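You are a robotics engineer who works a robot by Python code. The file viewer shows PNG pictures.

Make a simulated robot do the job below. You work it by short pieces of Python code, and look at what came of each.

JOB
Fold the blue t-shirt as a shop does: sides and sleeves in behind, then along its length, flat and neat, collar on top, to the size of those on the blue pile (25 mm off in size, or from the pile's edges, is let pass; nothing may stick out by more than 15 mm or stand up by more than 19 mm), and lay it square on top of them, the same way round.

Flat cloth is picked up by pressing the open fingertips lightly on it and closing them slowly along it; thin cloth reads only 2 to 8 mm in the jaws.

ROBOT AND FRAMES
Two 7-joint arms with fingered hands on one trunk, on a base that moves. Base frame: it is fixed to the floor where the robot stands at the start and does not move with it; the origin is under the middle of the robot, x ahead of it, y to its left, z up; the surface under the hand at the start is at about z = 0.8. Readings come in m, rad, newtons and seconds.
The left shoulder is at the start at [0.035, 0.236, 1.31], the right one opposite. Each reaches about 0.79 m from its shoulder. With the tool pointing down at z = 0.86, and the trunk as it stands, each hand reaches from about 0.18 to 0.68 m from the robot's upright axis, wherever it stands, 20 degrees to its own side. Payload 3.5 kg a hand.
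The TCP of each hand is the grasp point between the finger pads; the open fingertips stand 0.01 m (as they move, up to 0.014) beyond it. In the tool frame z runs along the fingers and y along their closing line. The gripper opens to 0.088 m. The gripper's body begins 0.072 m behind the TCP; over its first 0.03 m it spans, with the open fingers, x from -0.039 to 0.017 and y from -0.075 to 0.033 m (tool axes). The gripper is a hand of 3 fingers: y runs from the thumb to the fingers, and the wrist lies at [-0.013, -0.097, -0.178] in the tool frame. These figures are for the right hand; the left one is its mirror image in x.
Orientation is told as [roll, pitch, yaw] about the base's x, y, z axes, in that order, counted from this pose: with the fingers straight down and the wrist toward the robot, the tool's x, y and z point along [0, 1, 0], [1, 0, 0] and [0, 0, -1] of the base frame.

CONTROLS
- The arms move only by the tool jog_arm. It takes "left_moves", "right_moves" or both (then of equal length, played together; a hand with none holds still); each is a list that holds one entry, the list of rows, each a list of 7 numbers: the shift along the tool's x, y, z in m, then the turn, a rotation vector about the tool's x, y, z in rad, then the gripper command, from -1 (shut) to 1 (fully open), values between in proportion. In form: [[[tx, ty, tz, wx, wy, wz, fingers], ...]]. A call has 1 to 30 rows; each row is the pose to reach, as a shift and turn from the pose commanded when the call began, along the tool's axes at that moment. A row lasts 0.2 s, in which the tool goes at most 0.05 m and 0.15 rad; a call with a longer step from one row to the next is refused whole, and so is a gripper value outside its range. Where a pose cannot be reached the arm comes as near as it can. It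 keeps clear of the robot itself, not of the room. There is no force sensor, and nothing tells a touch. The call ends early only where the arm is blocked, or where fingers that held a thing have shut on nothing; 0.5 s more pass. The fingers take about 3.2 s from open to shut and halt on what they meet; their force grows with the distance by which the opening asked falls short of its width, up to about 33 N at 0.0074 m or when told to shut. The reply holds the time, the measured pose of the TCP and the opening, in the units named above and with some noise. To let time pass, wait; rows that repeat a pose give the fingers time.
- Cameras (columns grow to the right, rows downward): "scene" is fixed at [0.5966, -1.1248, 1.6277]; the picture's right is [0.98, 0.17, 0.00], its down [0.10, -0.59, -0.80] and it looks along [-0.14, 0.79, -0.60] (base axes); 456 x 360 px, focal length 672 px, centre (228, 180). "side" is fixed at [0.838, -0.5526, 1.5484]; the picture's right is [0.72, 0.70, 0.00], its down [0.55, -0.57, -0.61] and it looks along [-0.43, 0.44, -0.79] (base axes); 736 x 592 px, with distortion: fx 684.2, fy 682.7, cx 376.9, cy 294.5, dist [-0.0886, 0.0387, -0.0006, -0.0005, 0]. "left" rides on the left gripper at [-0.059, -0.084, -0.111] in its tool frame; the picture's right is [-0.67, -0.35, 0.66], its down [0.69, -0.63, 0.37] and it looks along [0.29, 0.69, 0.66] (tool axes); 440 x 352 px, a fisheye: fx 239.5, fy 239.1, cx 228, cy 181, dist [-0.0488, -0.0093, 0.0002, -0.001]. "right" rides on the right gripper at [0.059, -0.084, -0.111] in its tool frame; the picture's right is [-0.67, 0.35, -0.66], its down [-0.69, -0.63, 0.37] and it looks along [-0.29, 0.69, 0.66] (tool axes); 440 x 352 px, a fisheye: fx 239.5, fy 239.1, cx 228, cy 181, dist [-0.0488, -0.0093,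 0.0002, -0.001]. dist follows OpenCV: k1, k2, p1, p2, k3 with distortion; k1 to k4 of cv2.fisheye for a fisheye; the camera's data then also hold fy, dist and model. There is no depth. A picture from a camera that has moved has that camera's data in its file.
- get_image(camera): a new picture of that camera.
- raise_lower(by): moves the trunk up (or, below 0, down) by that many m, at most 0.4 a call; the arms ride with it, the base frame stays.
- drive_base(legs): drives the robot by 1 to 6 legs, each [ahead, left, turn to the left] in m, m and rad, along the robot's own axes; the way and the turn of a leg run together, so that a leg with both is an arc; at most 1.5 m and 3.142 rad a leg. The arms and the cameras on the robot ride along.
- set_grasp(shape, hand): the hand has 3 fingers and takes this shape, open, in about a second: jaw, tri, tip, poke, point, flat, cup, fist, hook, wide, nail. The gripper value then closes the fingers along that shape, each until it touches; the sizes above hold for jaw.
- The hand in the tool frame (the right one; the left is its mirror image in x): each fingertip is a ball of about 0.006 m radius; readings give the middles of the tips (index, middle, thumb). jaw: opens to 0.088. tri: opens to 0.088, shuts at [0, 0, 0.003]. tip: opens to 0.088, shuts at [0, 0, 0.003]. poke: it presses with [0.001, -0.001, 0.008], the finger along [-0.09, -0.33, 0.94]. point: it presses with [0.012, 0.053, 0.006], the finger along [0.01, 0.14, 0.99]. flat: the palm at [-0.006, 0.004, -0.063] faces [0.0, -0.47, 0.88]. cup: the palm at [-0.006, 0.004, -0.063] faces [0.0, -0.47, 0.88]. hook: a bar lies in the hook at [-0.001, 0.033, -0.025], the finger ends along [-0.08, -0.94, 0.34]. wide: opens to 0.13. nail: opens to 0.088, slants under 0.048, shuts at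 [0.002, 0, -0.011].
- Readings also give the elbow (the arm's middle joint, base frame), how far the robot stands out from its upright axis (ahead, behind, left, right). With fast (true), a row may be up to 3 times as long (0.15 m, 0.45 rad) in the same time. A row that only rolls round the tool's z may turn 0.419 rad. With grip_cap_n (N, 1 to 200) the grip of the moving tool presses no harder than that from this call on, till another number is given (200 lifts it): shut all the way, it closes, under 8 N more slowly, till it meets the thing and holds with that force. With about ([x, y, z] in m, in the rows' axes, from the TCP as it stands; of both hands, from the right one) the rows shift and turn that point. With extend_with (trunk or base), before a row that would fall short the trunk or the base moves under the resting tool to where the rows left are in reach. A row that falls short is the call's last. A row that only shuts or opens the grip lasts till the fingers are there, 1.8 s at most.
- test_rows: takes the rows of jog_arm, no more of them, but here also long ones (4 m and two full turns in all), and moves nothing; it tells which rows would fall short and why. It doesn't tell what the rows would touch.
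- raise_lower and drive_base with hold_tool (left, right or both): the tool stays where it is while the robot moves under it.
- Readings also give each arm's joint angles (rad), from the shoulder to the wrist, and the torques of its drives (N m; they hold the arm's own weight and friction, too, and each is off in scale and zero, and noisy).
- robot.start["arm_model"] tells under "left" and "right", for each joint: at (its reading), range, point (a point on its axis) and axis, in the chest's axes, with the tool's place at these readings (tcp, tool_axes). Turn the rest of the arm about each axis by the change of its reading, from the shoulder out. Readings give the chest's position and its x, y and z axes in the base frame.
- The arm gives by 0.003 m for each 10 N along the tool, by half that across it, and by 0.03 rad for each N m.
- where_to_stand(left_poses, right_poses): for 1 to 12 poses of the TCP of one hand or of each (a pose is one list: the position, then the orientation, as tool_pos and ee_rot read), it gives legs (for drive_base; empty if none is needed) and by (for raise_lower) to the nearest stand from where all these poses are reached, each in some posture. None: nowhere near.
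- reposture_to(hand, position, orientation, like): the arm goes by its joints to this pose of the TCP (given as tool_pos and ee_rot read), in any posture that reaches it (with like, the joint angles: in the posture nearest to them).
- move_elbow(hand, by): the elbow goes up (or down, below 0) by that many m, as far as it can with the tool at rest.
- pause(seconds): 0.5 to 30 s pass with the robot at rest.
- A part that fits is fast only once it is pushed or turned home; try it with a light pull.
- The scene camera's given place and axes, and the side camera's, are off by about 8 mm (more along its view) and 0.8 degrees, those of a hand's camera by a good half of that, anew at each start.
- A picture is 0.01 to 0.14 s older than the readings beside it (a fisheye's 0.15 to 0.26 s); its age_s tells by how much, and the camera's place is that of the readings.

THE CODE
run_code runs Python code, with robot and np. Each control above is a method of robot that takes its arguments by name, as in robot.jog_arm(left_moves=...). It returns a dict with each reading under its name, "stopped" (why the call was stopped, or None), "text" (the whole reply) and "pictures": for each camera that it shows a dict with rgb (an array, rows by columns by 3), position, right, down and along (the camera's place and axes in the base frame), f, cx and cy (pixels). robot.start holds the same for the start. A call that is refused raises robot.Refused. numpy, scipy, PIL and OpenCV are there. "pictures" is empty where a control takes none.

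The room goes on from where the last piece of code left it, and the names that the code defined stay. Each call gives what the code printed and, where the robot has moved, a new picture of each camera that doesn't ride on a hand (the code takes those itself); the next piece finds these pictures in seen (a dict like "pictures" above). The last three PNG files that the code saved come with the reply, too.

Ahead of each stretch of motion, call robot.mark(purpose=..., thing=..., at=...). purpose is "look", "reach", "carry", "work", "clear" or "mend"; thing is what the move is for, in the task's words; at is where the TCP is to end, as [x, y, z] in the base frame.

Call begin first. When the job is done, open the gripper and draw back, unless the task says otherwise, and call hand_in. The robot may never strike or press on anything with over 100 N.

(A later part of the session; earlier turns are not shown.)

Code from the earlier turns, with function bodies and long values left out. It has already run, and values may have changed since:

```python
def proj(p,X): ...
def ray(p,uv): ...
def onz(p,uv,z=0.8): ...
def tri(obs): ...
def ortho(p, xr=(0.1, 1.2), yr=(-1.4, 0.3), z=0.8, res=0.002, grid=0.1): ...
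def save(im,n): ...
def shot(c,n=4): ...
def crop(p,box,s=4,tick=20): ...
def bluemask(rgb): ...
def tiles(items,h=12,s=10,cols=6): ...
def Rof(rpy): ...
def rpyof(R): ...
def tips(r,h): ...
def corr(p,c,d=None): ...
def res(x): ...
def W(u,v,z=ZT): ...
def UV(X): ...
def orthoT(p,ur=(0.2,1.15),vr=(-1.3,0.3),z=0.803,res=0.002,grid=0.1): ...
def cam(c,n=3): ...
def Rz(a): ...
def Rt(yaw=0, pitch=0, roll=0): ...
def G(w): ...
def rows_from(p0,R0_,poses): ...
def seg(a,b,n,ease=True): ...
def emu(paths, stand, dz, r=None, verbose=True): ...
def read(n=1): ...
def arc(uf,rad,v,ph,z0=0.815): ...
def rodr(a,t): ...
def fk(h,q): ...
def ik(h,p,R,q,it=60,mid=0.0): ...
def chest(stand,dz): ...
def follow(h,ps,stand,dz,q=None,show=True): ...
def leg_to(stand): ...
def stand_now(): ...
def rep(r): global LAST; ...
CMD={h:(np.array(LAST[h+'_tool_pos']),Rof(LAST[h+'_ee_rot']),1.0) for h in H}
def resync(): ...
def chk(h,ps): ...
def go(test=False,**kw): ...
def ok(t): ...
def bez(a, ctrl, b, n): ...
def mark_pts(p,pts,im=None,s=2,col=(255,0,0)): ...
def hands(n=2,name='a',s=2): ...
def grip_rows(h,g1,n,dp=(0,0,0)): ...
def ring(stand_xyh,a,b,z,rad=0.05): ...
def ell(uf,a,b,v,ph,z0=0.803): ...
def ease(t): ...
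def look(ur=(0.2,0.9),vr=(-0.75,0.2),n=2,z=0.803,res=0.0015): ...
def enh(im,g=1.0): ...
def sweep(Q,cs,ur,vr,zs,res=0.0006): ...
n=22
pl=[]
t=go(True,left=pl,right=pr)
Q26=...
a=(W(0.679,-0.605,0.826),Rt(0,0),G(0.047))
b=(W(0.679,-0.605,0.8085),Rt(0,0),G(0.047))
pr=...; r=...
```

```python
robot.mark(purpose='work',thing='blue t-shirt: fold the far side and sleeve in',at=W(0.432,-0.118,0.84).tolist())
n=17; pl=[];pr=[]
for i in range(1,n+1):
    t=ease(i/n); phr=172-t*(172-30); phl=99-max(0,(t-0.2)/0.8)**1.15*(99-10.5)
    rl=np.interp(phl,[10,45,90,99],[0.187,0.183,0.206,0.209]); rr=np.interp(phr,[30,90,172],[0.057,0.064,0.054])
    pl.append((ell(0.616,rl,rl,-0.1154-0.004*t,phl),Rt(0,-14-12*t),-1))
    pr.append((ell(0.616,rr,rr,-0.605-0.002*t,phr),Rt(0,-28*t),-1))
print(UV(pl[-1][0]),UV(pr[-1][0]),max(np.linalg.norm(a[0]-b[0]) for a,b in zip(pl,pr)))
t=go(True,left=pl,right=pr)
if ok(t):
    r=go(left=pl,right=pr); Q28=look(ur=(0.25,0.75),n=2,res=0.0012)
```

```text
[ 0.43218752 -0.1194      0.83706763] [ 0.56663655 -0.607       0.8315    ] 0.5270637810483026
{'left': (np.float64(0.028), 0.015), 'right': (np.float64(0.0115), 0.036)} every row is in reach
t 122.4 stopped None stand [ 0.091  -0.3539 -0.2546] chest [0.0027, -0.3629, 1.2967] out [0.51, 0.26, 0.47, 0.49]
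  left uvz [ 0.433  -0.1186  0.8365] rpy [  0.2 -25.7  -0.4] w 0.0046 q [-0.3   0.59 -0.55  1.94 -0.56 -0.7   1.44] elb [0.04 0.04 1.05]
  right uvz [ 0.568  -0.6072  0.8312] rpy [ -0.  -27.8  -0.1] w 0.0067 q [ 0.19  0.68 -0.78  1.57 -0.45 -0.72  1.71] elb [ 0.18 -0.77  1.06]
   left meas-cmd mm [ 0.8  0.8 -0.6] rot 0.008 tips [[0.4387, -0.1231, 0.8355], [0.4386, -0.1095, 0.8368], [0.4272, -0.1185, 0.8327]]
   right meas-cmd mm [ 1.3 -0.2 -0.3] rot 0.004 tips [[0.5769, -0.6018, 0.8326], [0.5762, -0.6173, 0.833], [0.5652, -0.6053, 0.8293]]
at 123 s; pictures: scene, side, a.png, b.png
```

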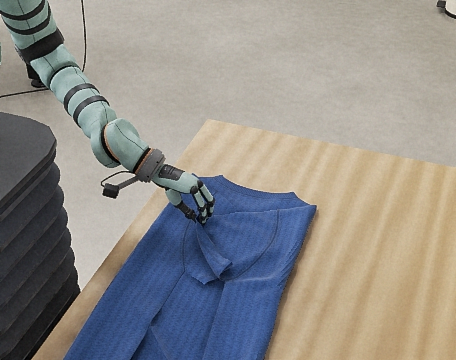

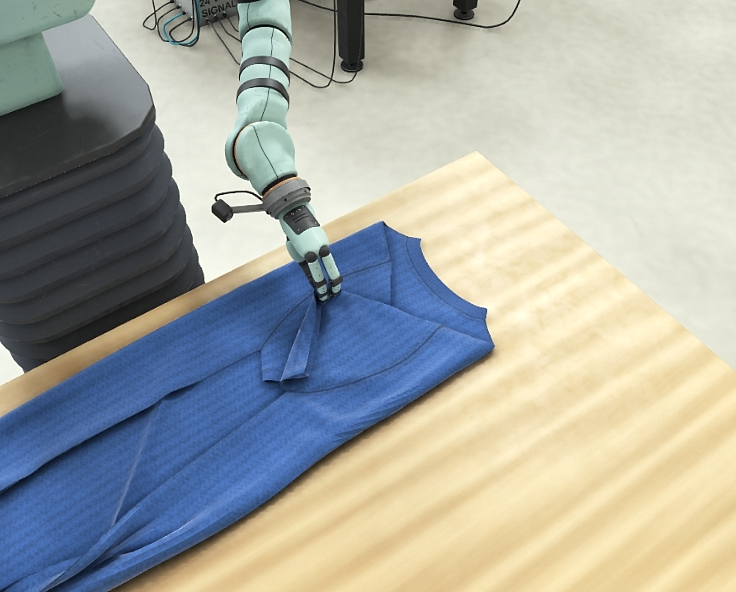

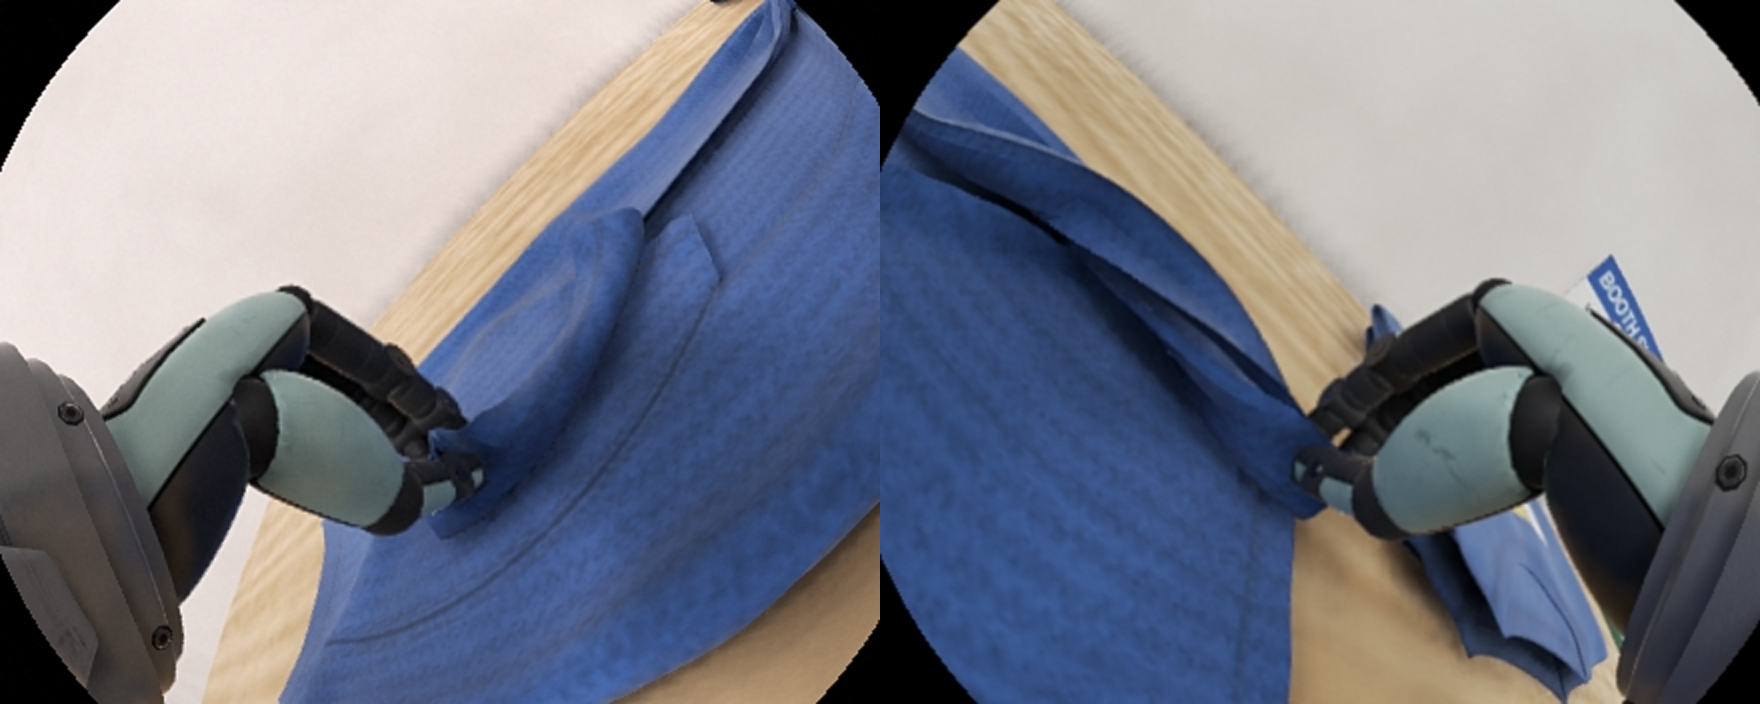

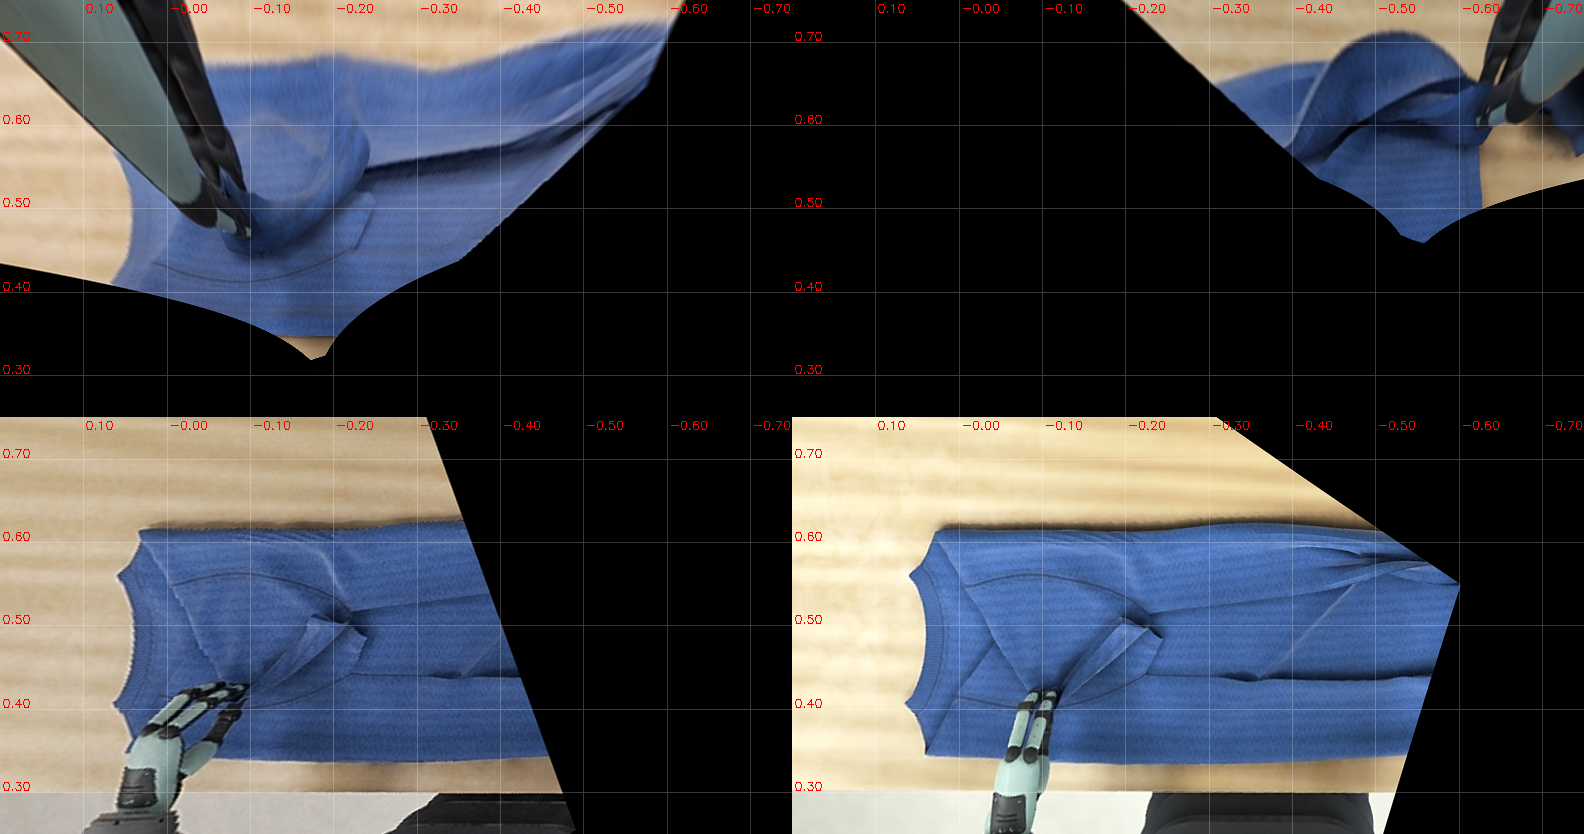

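```python
robot.mark(purpose='clear',thing='blue t-shirt: let go of the far side',at=W(0.39,-0.118,0.86).tolist())
a=(W(0.421,-0.118,0.839),Rt(0,-30),-1); b=(W(0.415,-0.118,0.842),Rt(0,-30),G(0.03)); c=(W(0.375,-0.118,0.862),Rt(0,-20),G(0.035))
pl=seg(CMD['left'],a,3)+seg(a,b,7,False)+seg(b,c,6)
a=(W(0.563,-0.607,0.835),Rt(0,-31),-1); b=(W(0.555,-0.607,0.842),Rt(0,-28),G(0.04)); c=(W(0.505,-0.607,0.85),Rt(0,-8),G(0.045))
pr=seg(CMD['right'],a,3)+seg(a,b,7,False)+seg(b,c,6)
t=go(True,left=pl,right=pr)
if ok(t):
    r=go(left=pl,right=pr); Q29=look(ur=(0.25,0.75),n=2,res=0.0012)
```

```text
{'left': (np.float64(0.0091), 0.036), 'right': (np.float64(0.0103), 0.071)} every row is in reach
t 126.3 stopped None stand [ 0.091  -0.3539 -0.2546] chest [0.0023, -0.363, 1.2968] out [0.47, 0.26, 0.49, 0.53]
  left uvz [ 0.3759 -0.1177  0.8616] rpy [ -0.2 -20.   -0.1] w 0.0342 q [-0.44  0.69 -0.56  2.17 -0.37 -0.84  1.36] elb [0.   0.06 1.08]
  right uvz [ 0.5063 -0.6065  0.8504] rpy [ 0.1 -7.9  0.2] w 0.0438 q [ 0.25  0.88 -0.86  1.87  0.3  -1.06  1.47] elb [ 0.19 -0.81  1.1 ]
   left meas-cmd mm [ 0.9  0.3 -0.4] rot 0.005 tips [[0.3986, -0.1225, 0.8662], [0.3983, -0.108, 0.8663], [0.3541, -0.1182, 0.8516]]
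   right meas-cmd mm [1.3 0.5 0.4] rot 0.005 tips [[0.5341, -0.6014, 0.8513], [0.5349, -0.6156, 0.8515], [0.4781, -0.6075, 0.8439]]
at 126 s; pictures: scene, side, a.png, b.png
```

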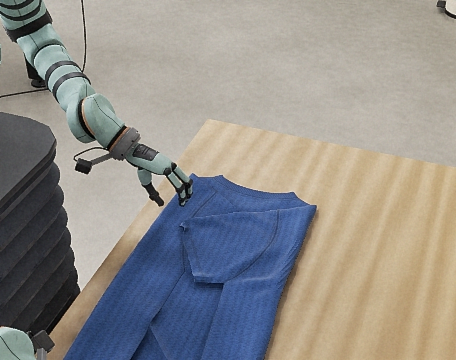

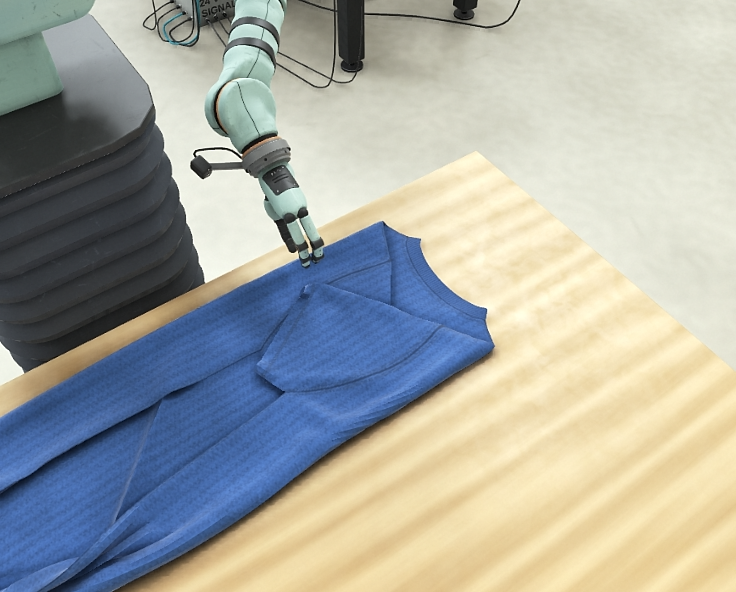

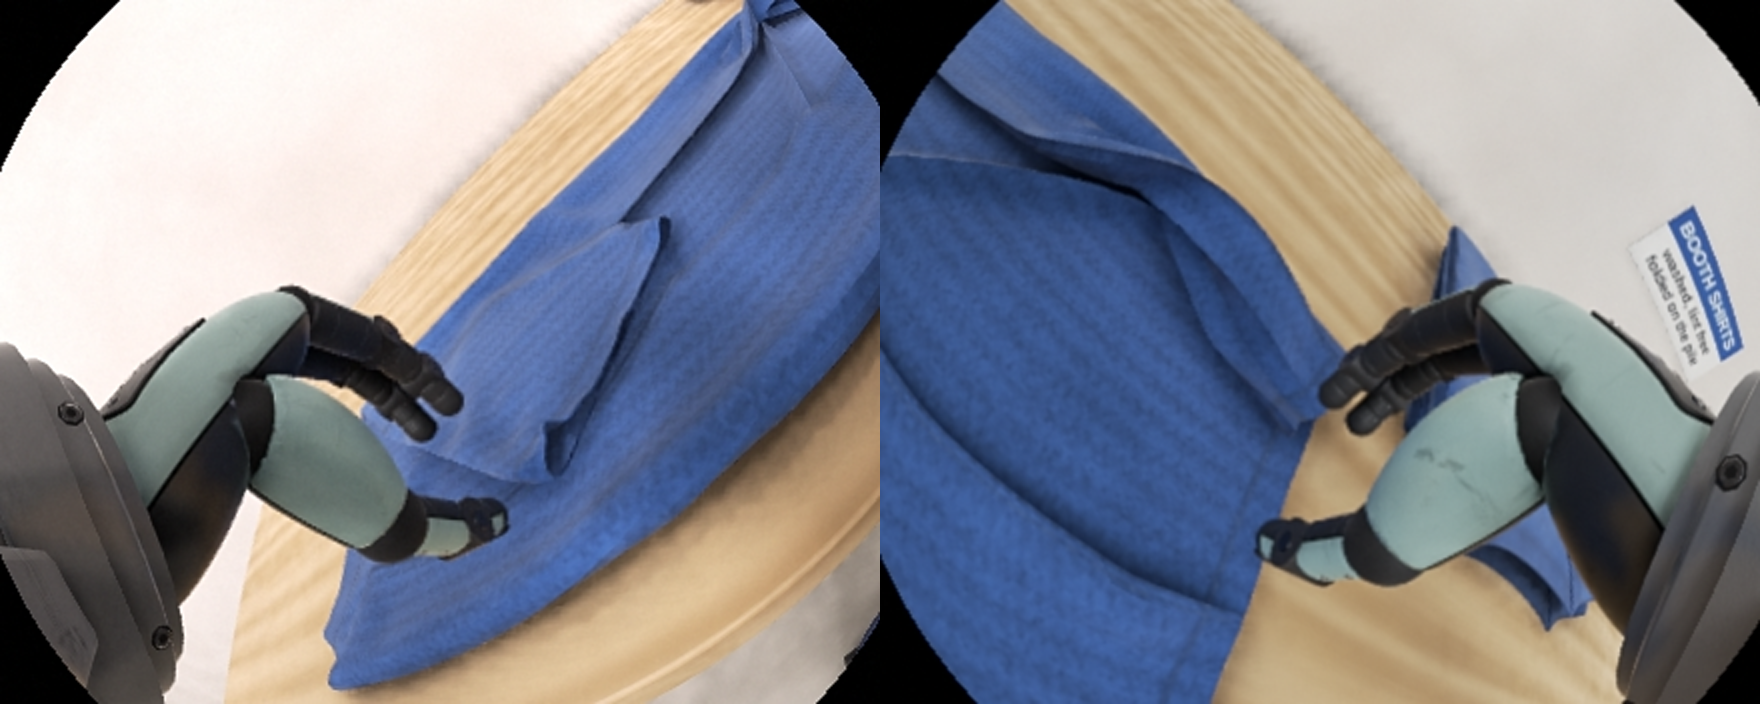

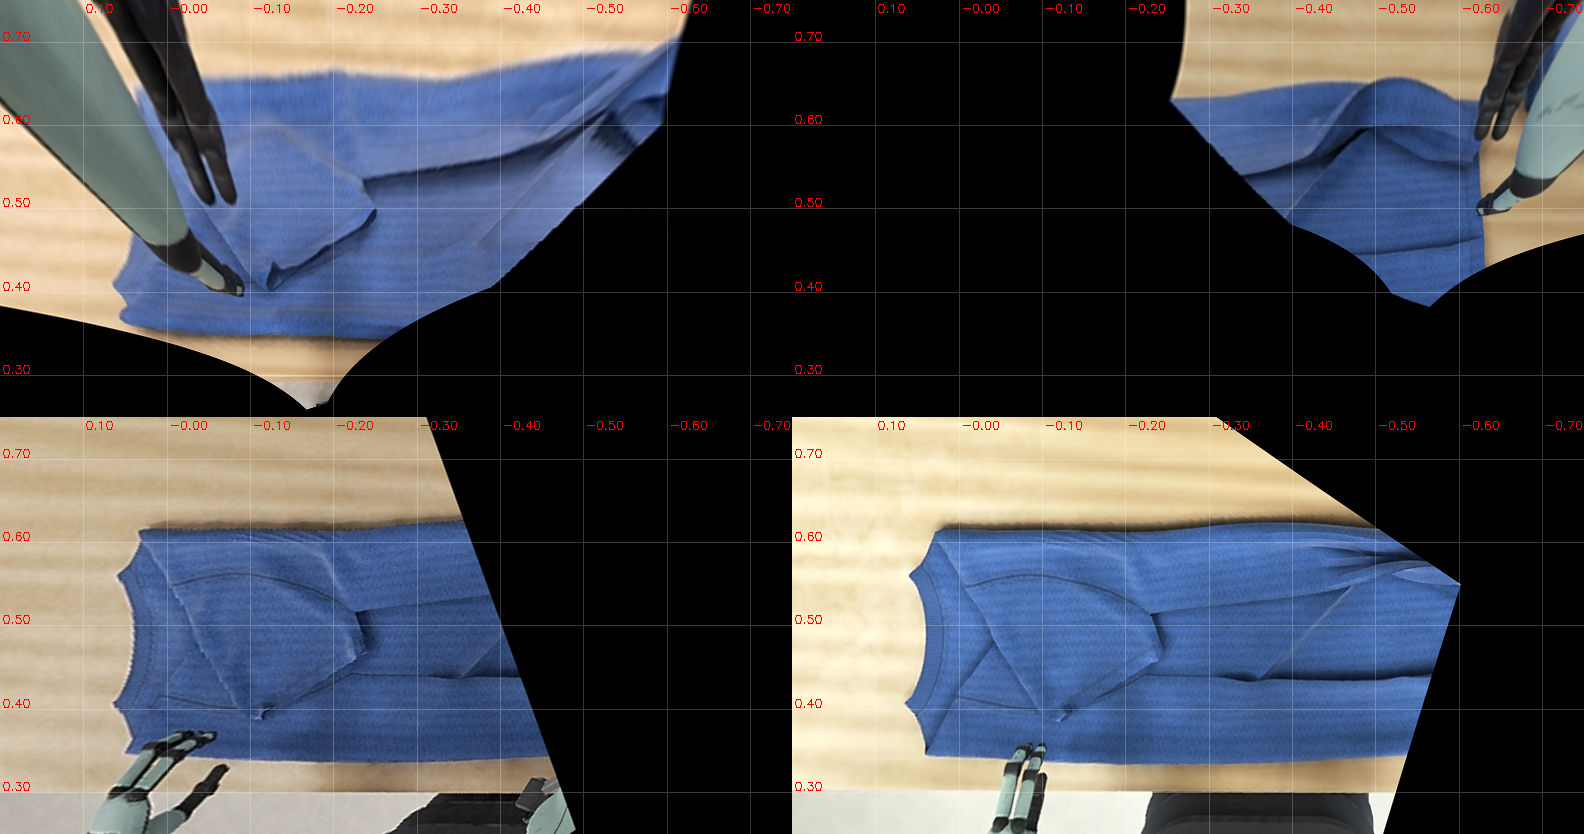

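```python
robot.mark(purpose='mend',thing='blue t-shirt: brush out the far flap at the hem',at=W(0.60,-0.60,0.9).tolist())
pl=bez(CMD['left'],[W(0.38,-0.13,0.96)],(W(0.44,-0.36,0.99),Rt(-30,0),G(0.047)),12)
pr=bez(CMD['right'],[W(0.52,-0.607,0.90)],(W(0.60,-0.61,0.915),Rt(0,10),G(0.006)),12)
t=go(True,left=pl,right=pr)
if ok(t):
    r=go(left=pl,right=pr); Q30=look(ur=(0.28,0.7),vr=(-0.72,-0.2),n=4,res=0.0007,z=0.81)
```

```text
{'left': (np.float64(0.031), 0.065), 'right': (np.float64(0.0126), 0.033)} every row is in reach
t 129.8 stopped None stand [ 0.091  -0.3539 -0.2546] chest [0.0043, -0.3642, 1.2966] out [0.56, 0.26, 0.35, 0.5]
  left uvz [ 0.4411 -0.36    0.9897] rpy [  0.    0.1 -30. ] w 0.0458 q [ 0.39  0.22 -0.77  2.15  0.81 -1.99  1.16] elb [ 0.25 -0.08  1.03]
  right uvz [ 0.6012 -0.61    0.9138] rpy [-0.1  9.9  0.1] w 0.0055 q [ 0.69  0.84 -0.86  1.56  1.09 -1.32  1.16] elb [ 0.3  -0.79  1.15]
   left meas-cmd mm [ 1.1 -0.  -0.3] rot 0.002 tips [[0.4635, -0.3786, 0.9858], [0.4706, -0.3668, 0.9859], [0.4152, -0.3452, 0.988]]
   right meas-cmd mm [ 1.2  0.  -1.2] rot 0.004 tips [[0.6082, -0.6057, 0.9093], [0.6094, -0.6194, 0.9096], [0.5908, -0.6091, 0.913]]
at 130 s; pictures: scene, side, a.png, b.png
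```

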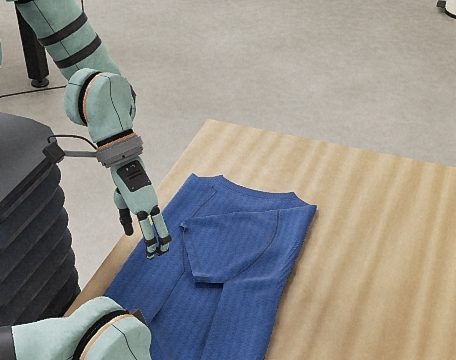

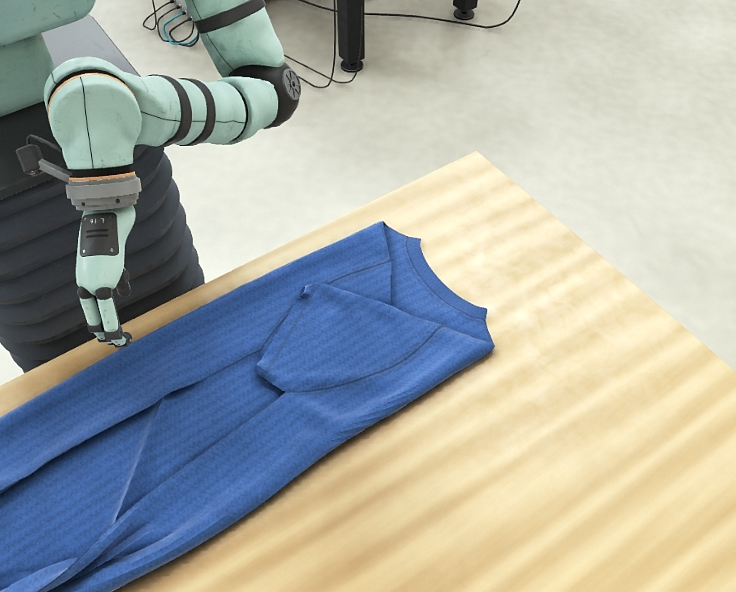

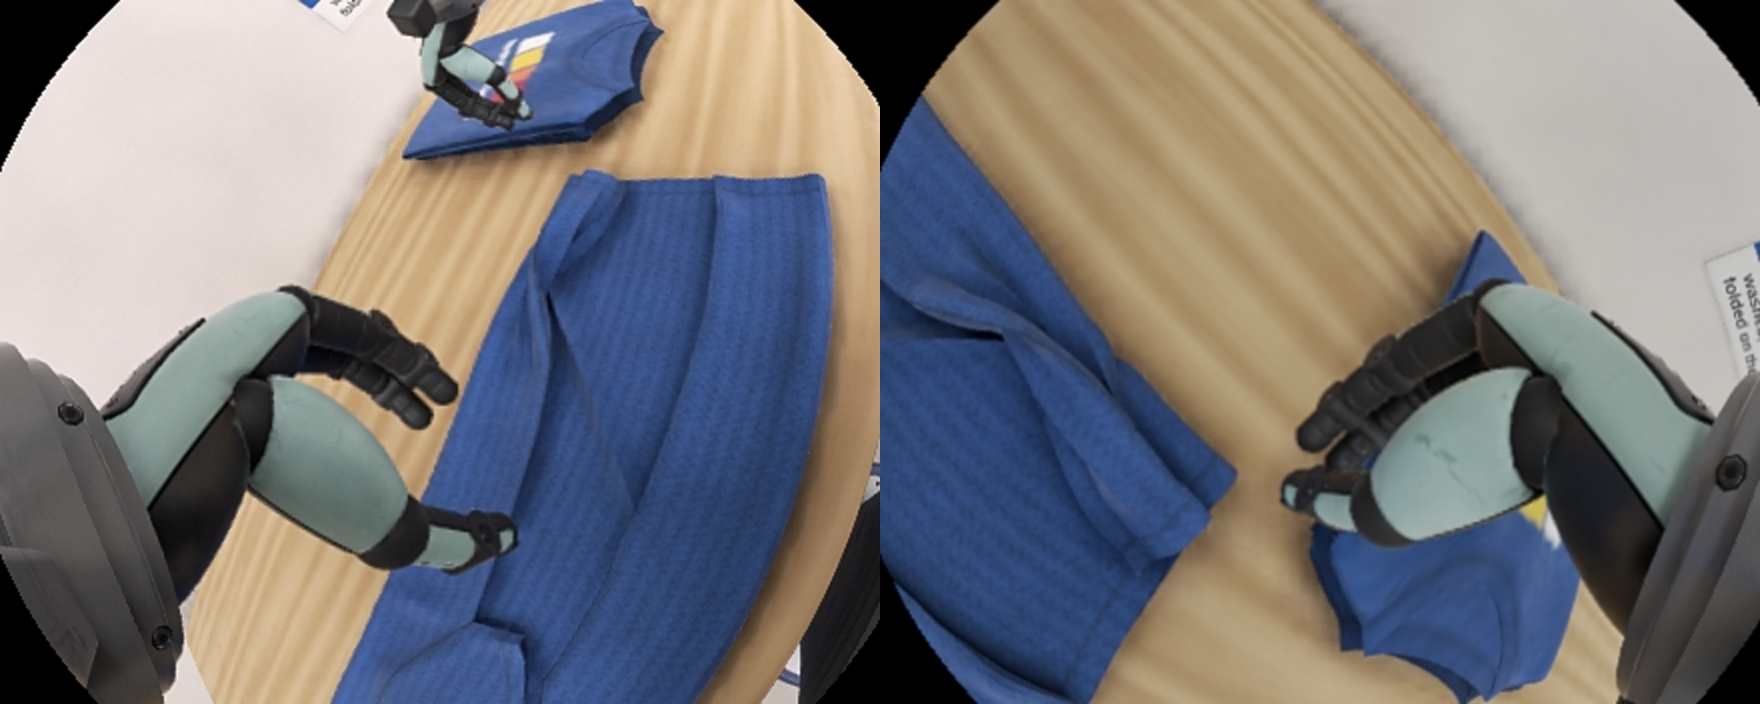

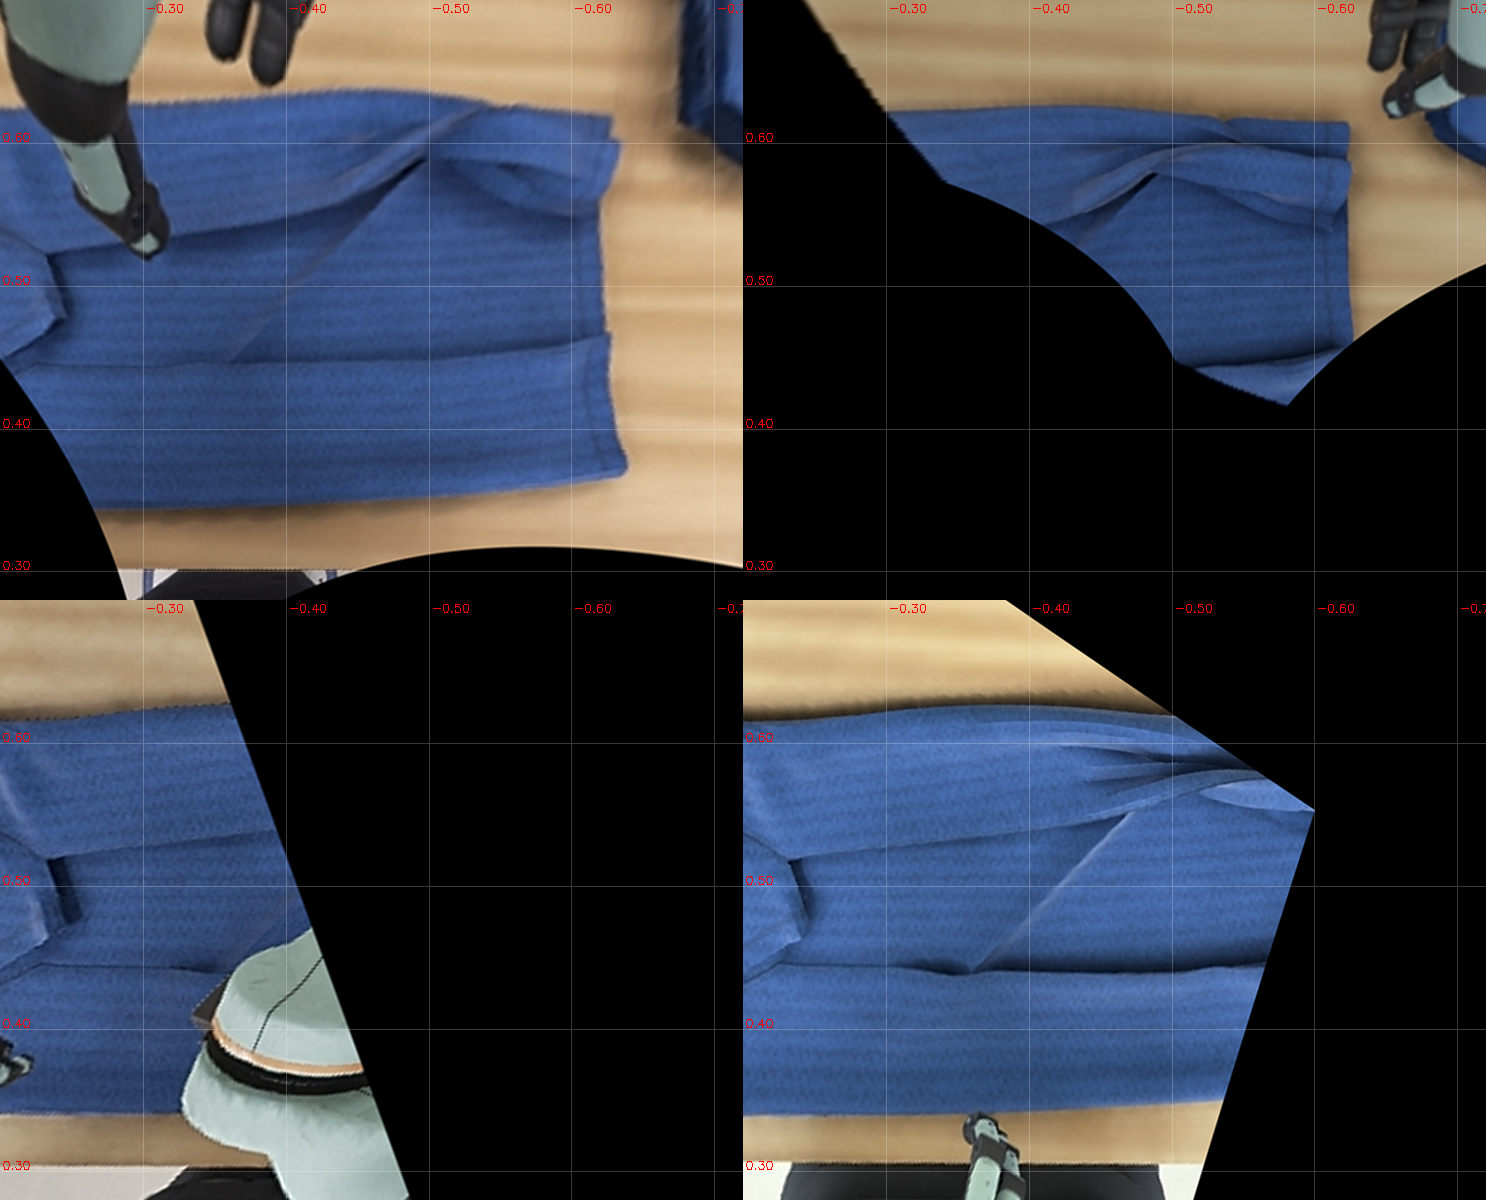

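```python
Qa={c:cam(c,8) for c in ['left','right','side']}
save(np.hstack([enh(crop(Qa['left'],(230,70,350,210),7)),enh(crop(Qa['right'],(0,120,200,316),5))]),'a')
save(enh(crop(Qa['side'],(0,460,220,592),7)),'b')
for nm,o in {'topcorner':[('left',(292,85.5)),('right',(165,259))],
          'foldcorner':[('left',(283.5,88)),('right',(178,235))],
          'inner':[('left',(308,90)),('right',(143,279))],
          'cross':[('left',(275,146)),('right',(61,168))]}.items():
    X,e=tri([(Qa[c],uv) for c,uv in o]); print(nm,UV(X).round(4),e)
```

```text
topcorner [ 0.5836 -0.6171  0.8287] [array([ 1., -1.]), array([-0.9, -2.9])]
foldcorner [ 0.6129 -0.6194  0.8174] [array([ 0.2, -0.2]), array([-0.1, -0.6])]
inner [ 0.5556 -0.615   0.8165] [array([ 0.7, -0.8]), array([-0.7, -2. ])]
cross [ 0.5768 -0.492   0.8216] [array([-0.5,  0.2]), array([-0. ,  0.9])]
at 130 s; pictures: a.png, b.png
```

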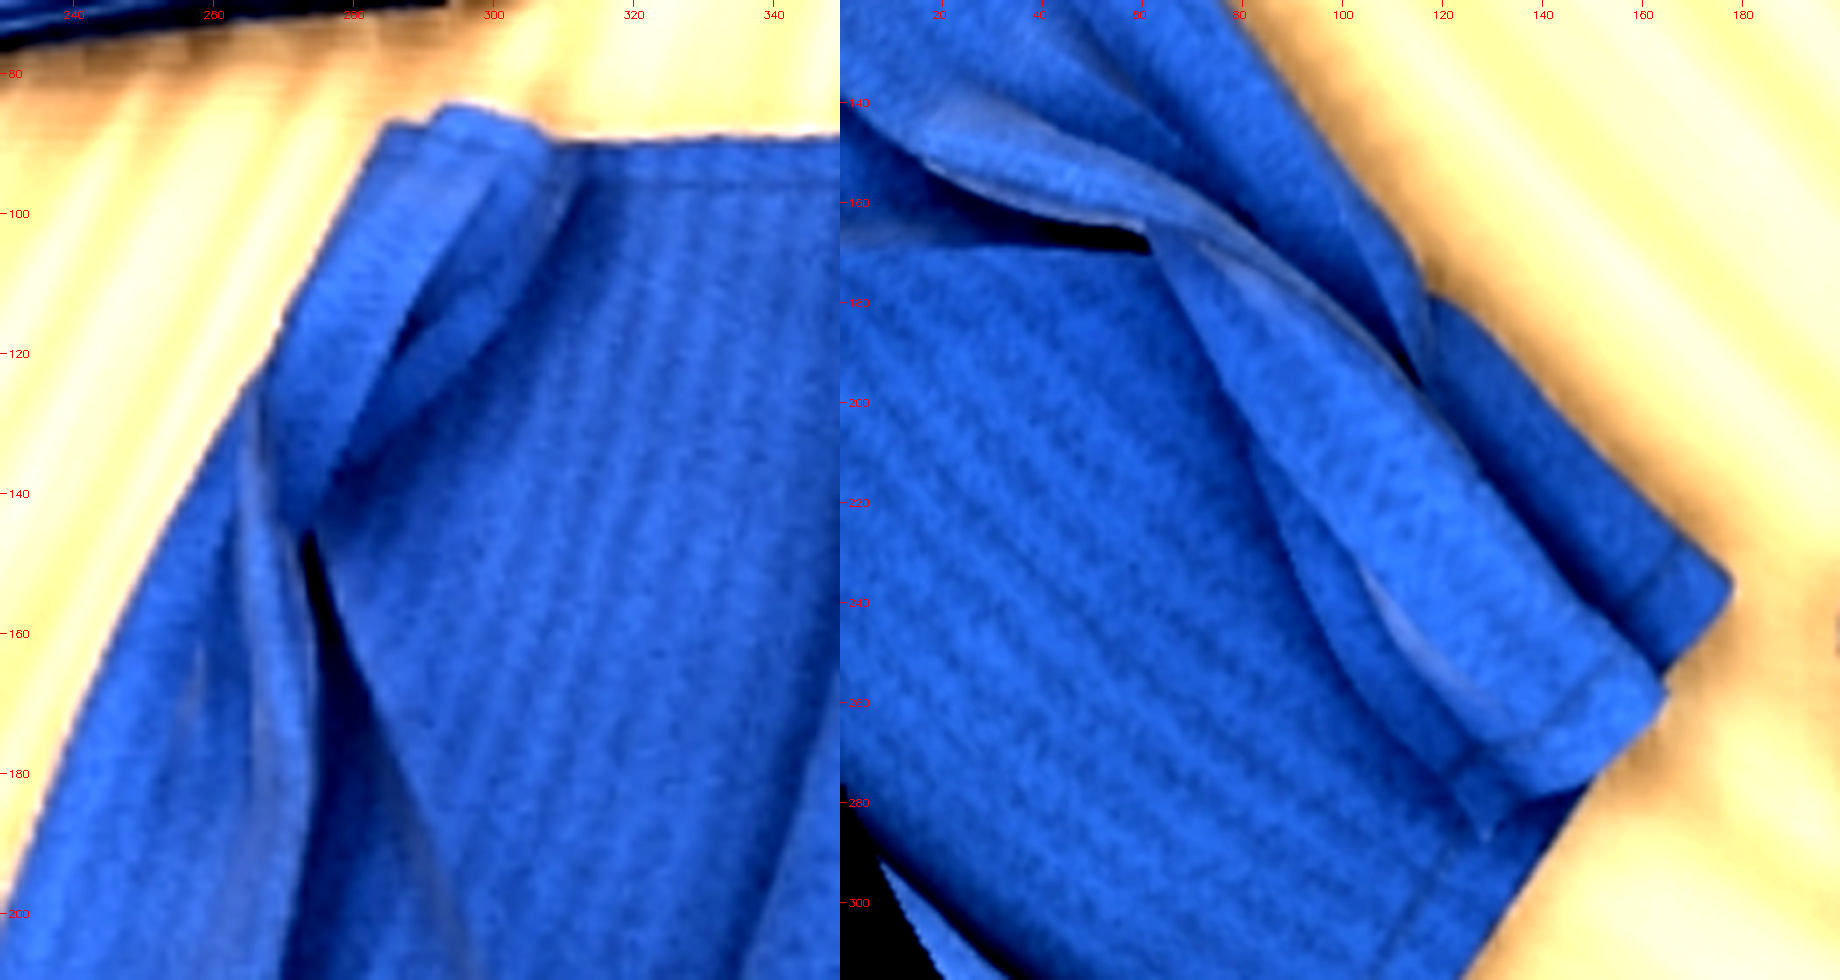

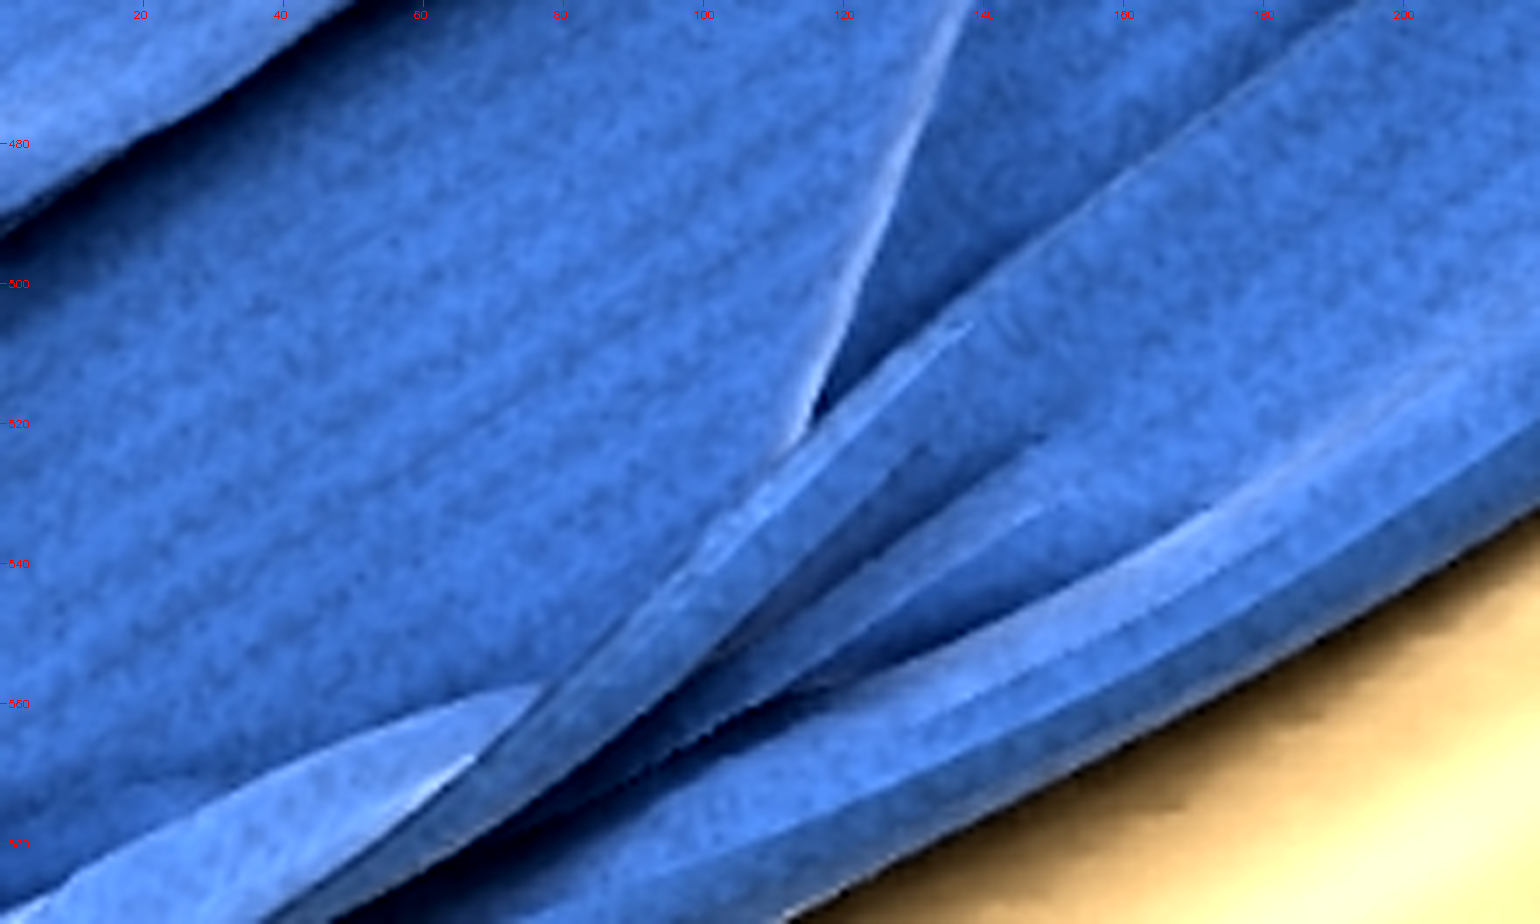

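```python
a=(W(0.615,-0.588,0.8335),Rt(0,22),G(0.004)); b=(W(0.565,-0.588,0.827),Rt(0,22),G(0.004)); c=(W(0.492,-0.590,0.8255),Rt(0,18),G(0.004))
pr=bez(CMD['right'],[W(0.622,-0.59,0.88)],a,6)+seg(a,b,6,False)+seg(b,c,8,False)
t=go(True,right=pr)
if ok(t):
    r=go(right=pr); Q31=look(ur=(0.28,0.7),vr=(-0.72,-0.2),n=3,res=0.0007,z=0.81)
```

```text
{'right': (np.float64(0.0179), 0.043)} every row is in reach
t 134.2 stopped None stand [ 0.091  -0.3539 -0.2546] chest [0.0034, -0.3643, 1.2966] out [0.46, 0.26, 0.35, 0.51]
  left uvz [ 0.441  -0.3603  0.9895] rpy [  0.    0.1 -30. ] w 0.0458 q [ 0.39  0.22 -0.77  2.14  0.81 -1.99  1.15] elb [ 0.25 -0.08  1.03]
  right uvz [ 0.4928 -0.5898  0.8248] rpy [ 0.1 18.2  0.1] w 0.0038 q [ 0.5   0.83 -0.96  1.68  0.98 -1.31  1.3 ] elb [ 0.26 -0.79  1.11]
   left meas-cmd mm [ 1.  -0.3 -0.5] rot 0.002 tips [[0.4634, -0.3789, 0.9856], [0.4705, -0.3671, 0.9857], [0.4152, -0.3455, 0.9878]]
   right meas-cmd mm [ 0.8  0.2 -0.7] rot 0.005 tips [[0.4984, -0.5845, 0.8199], [0.4989, -0.5987, 0.8189], [0.4834, -0.59, 0.8244]]
at 134 s; pictures: scene, side, a.png, b.png
```

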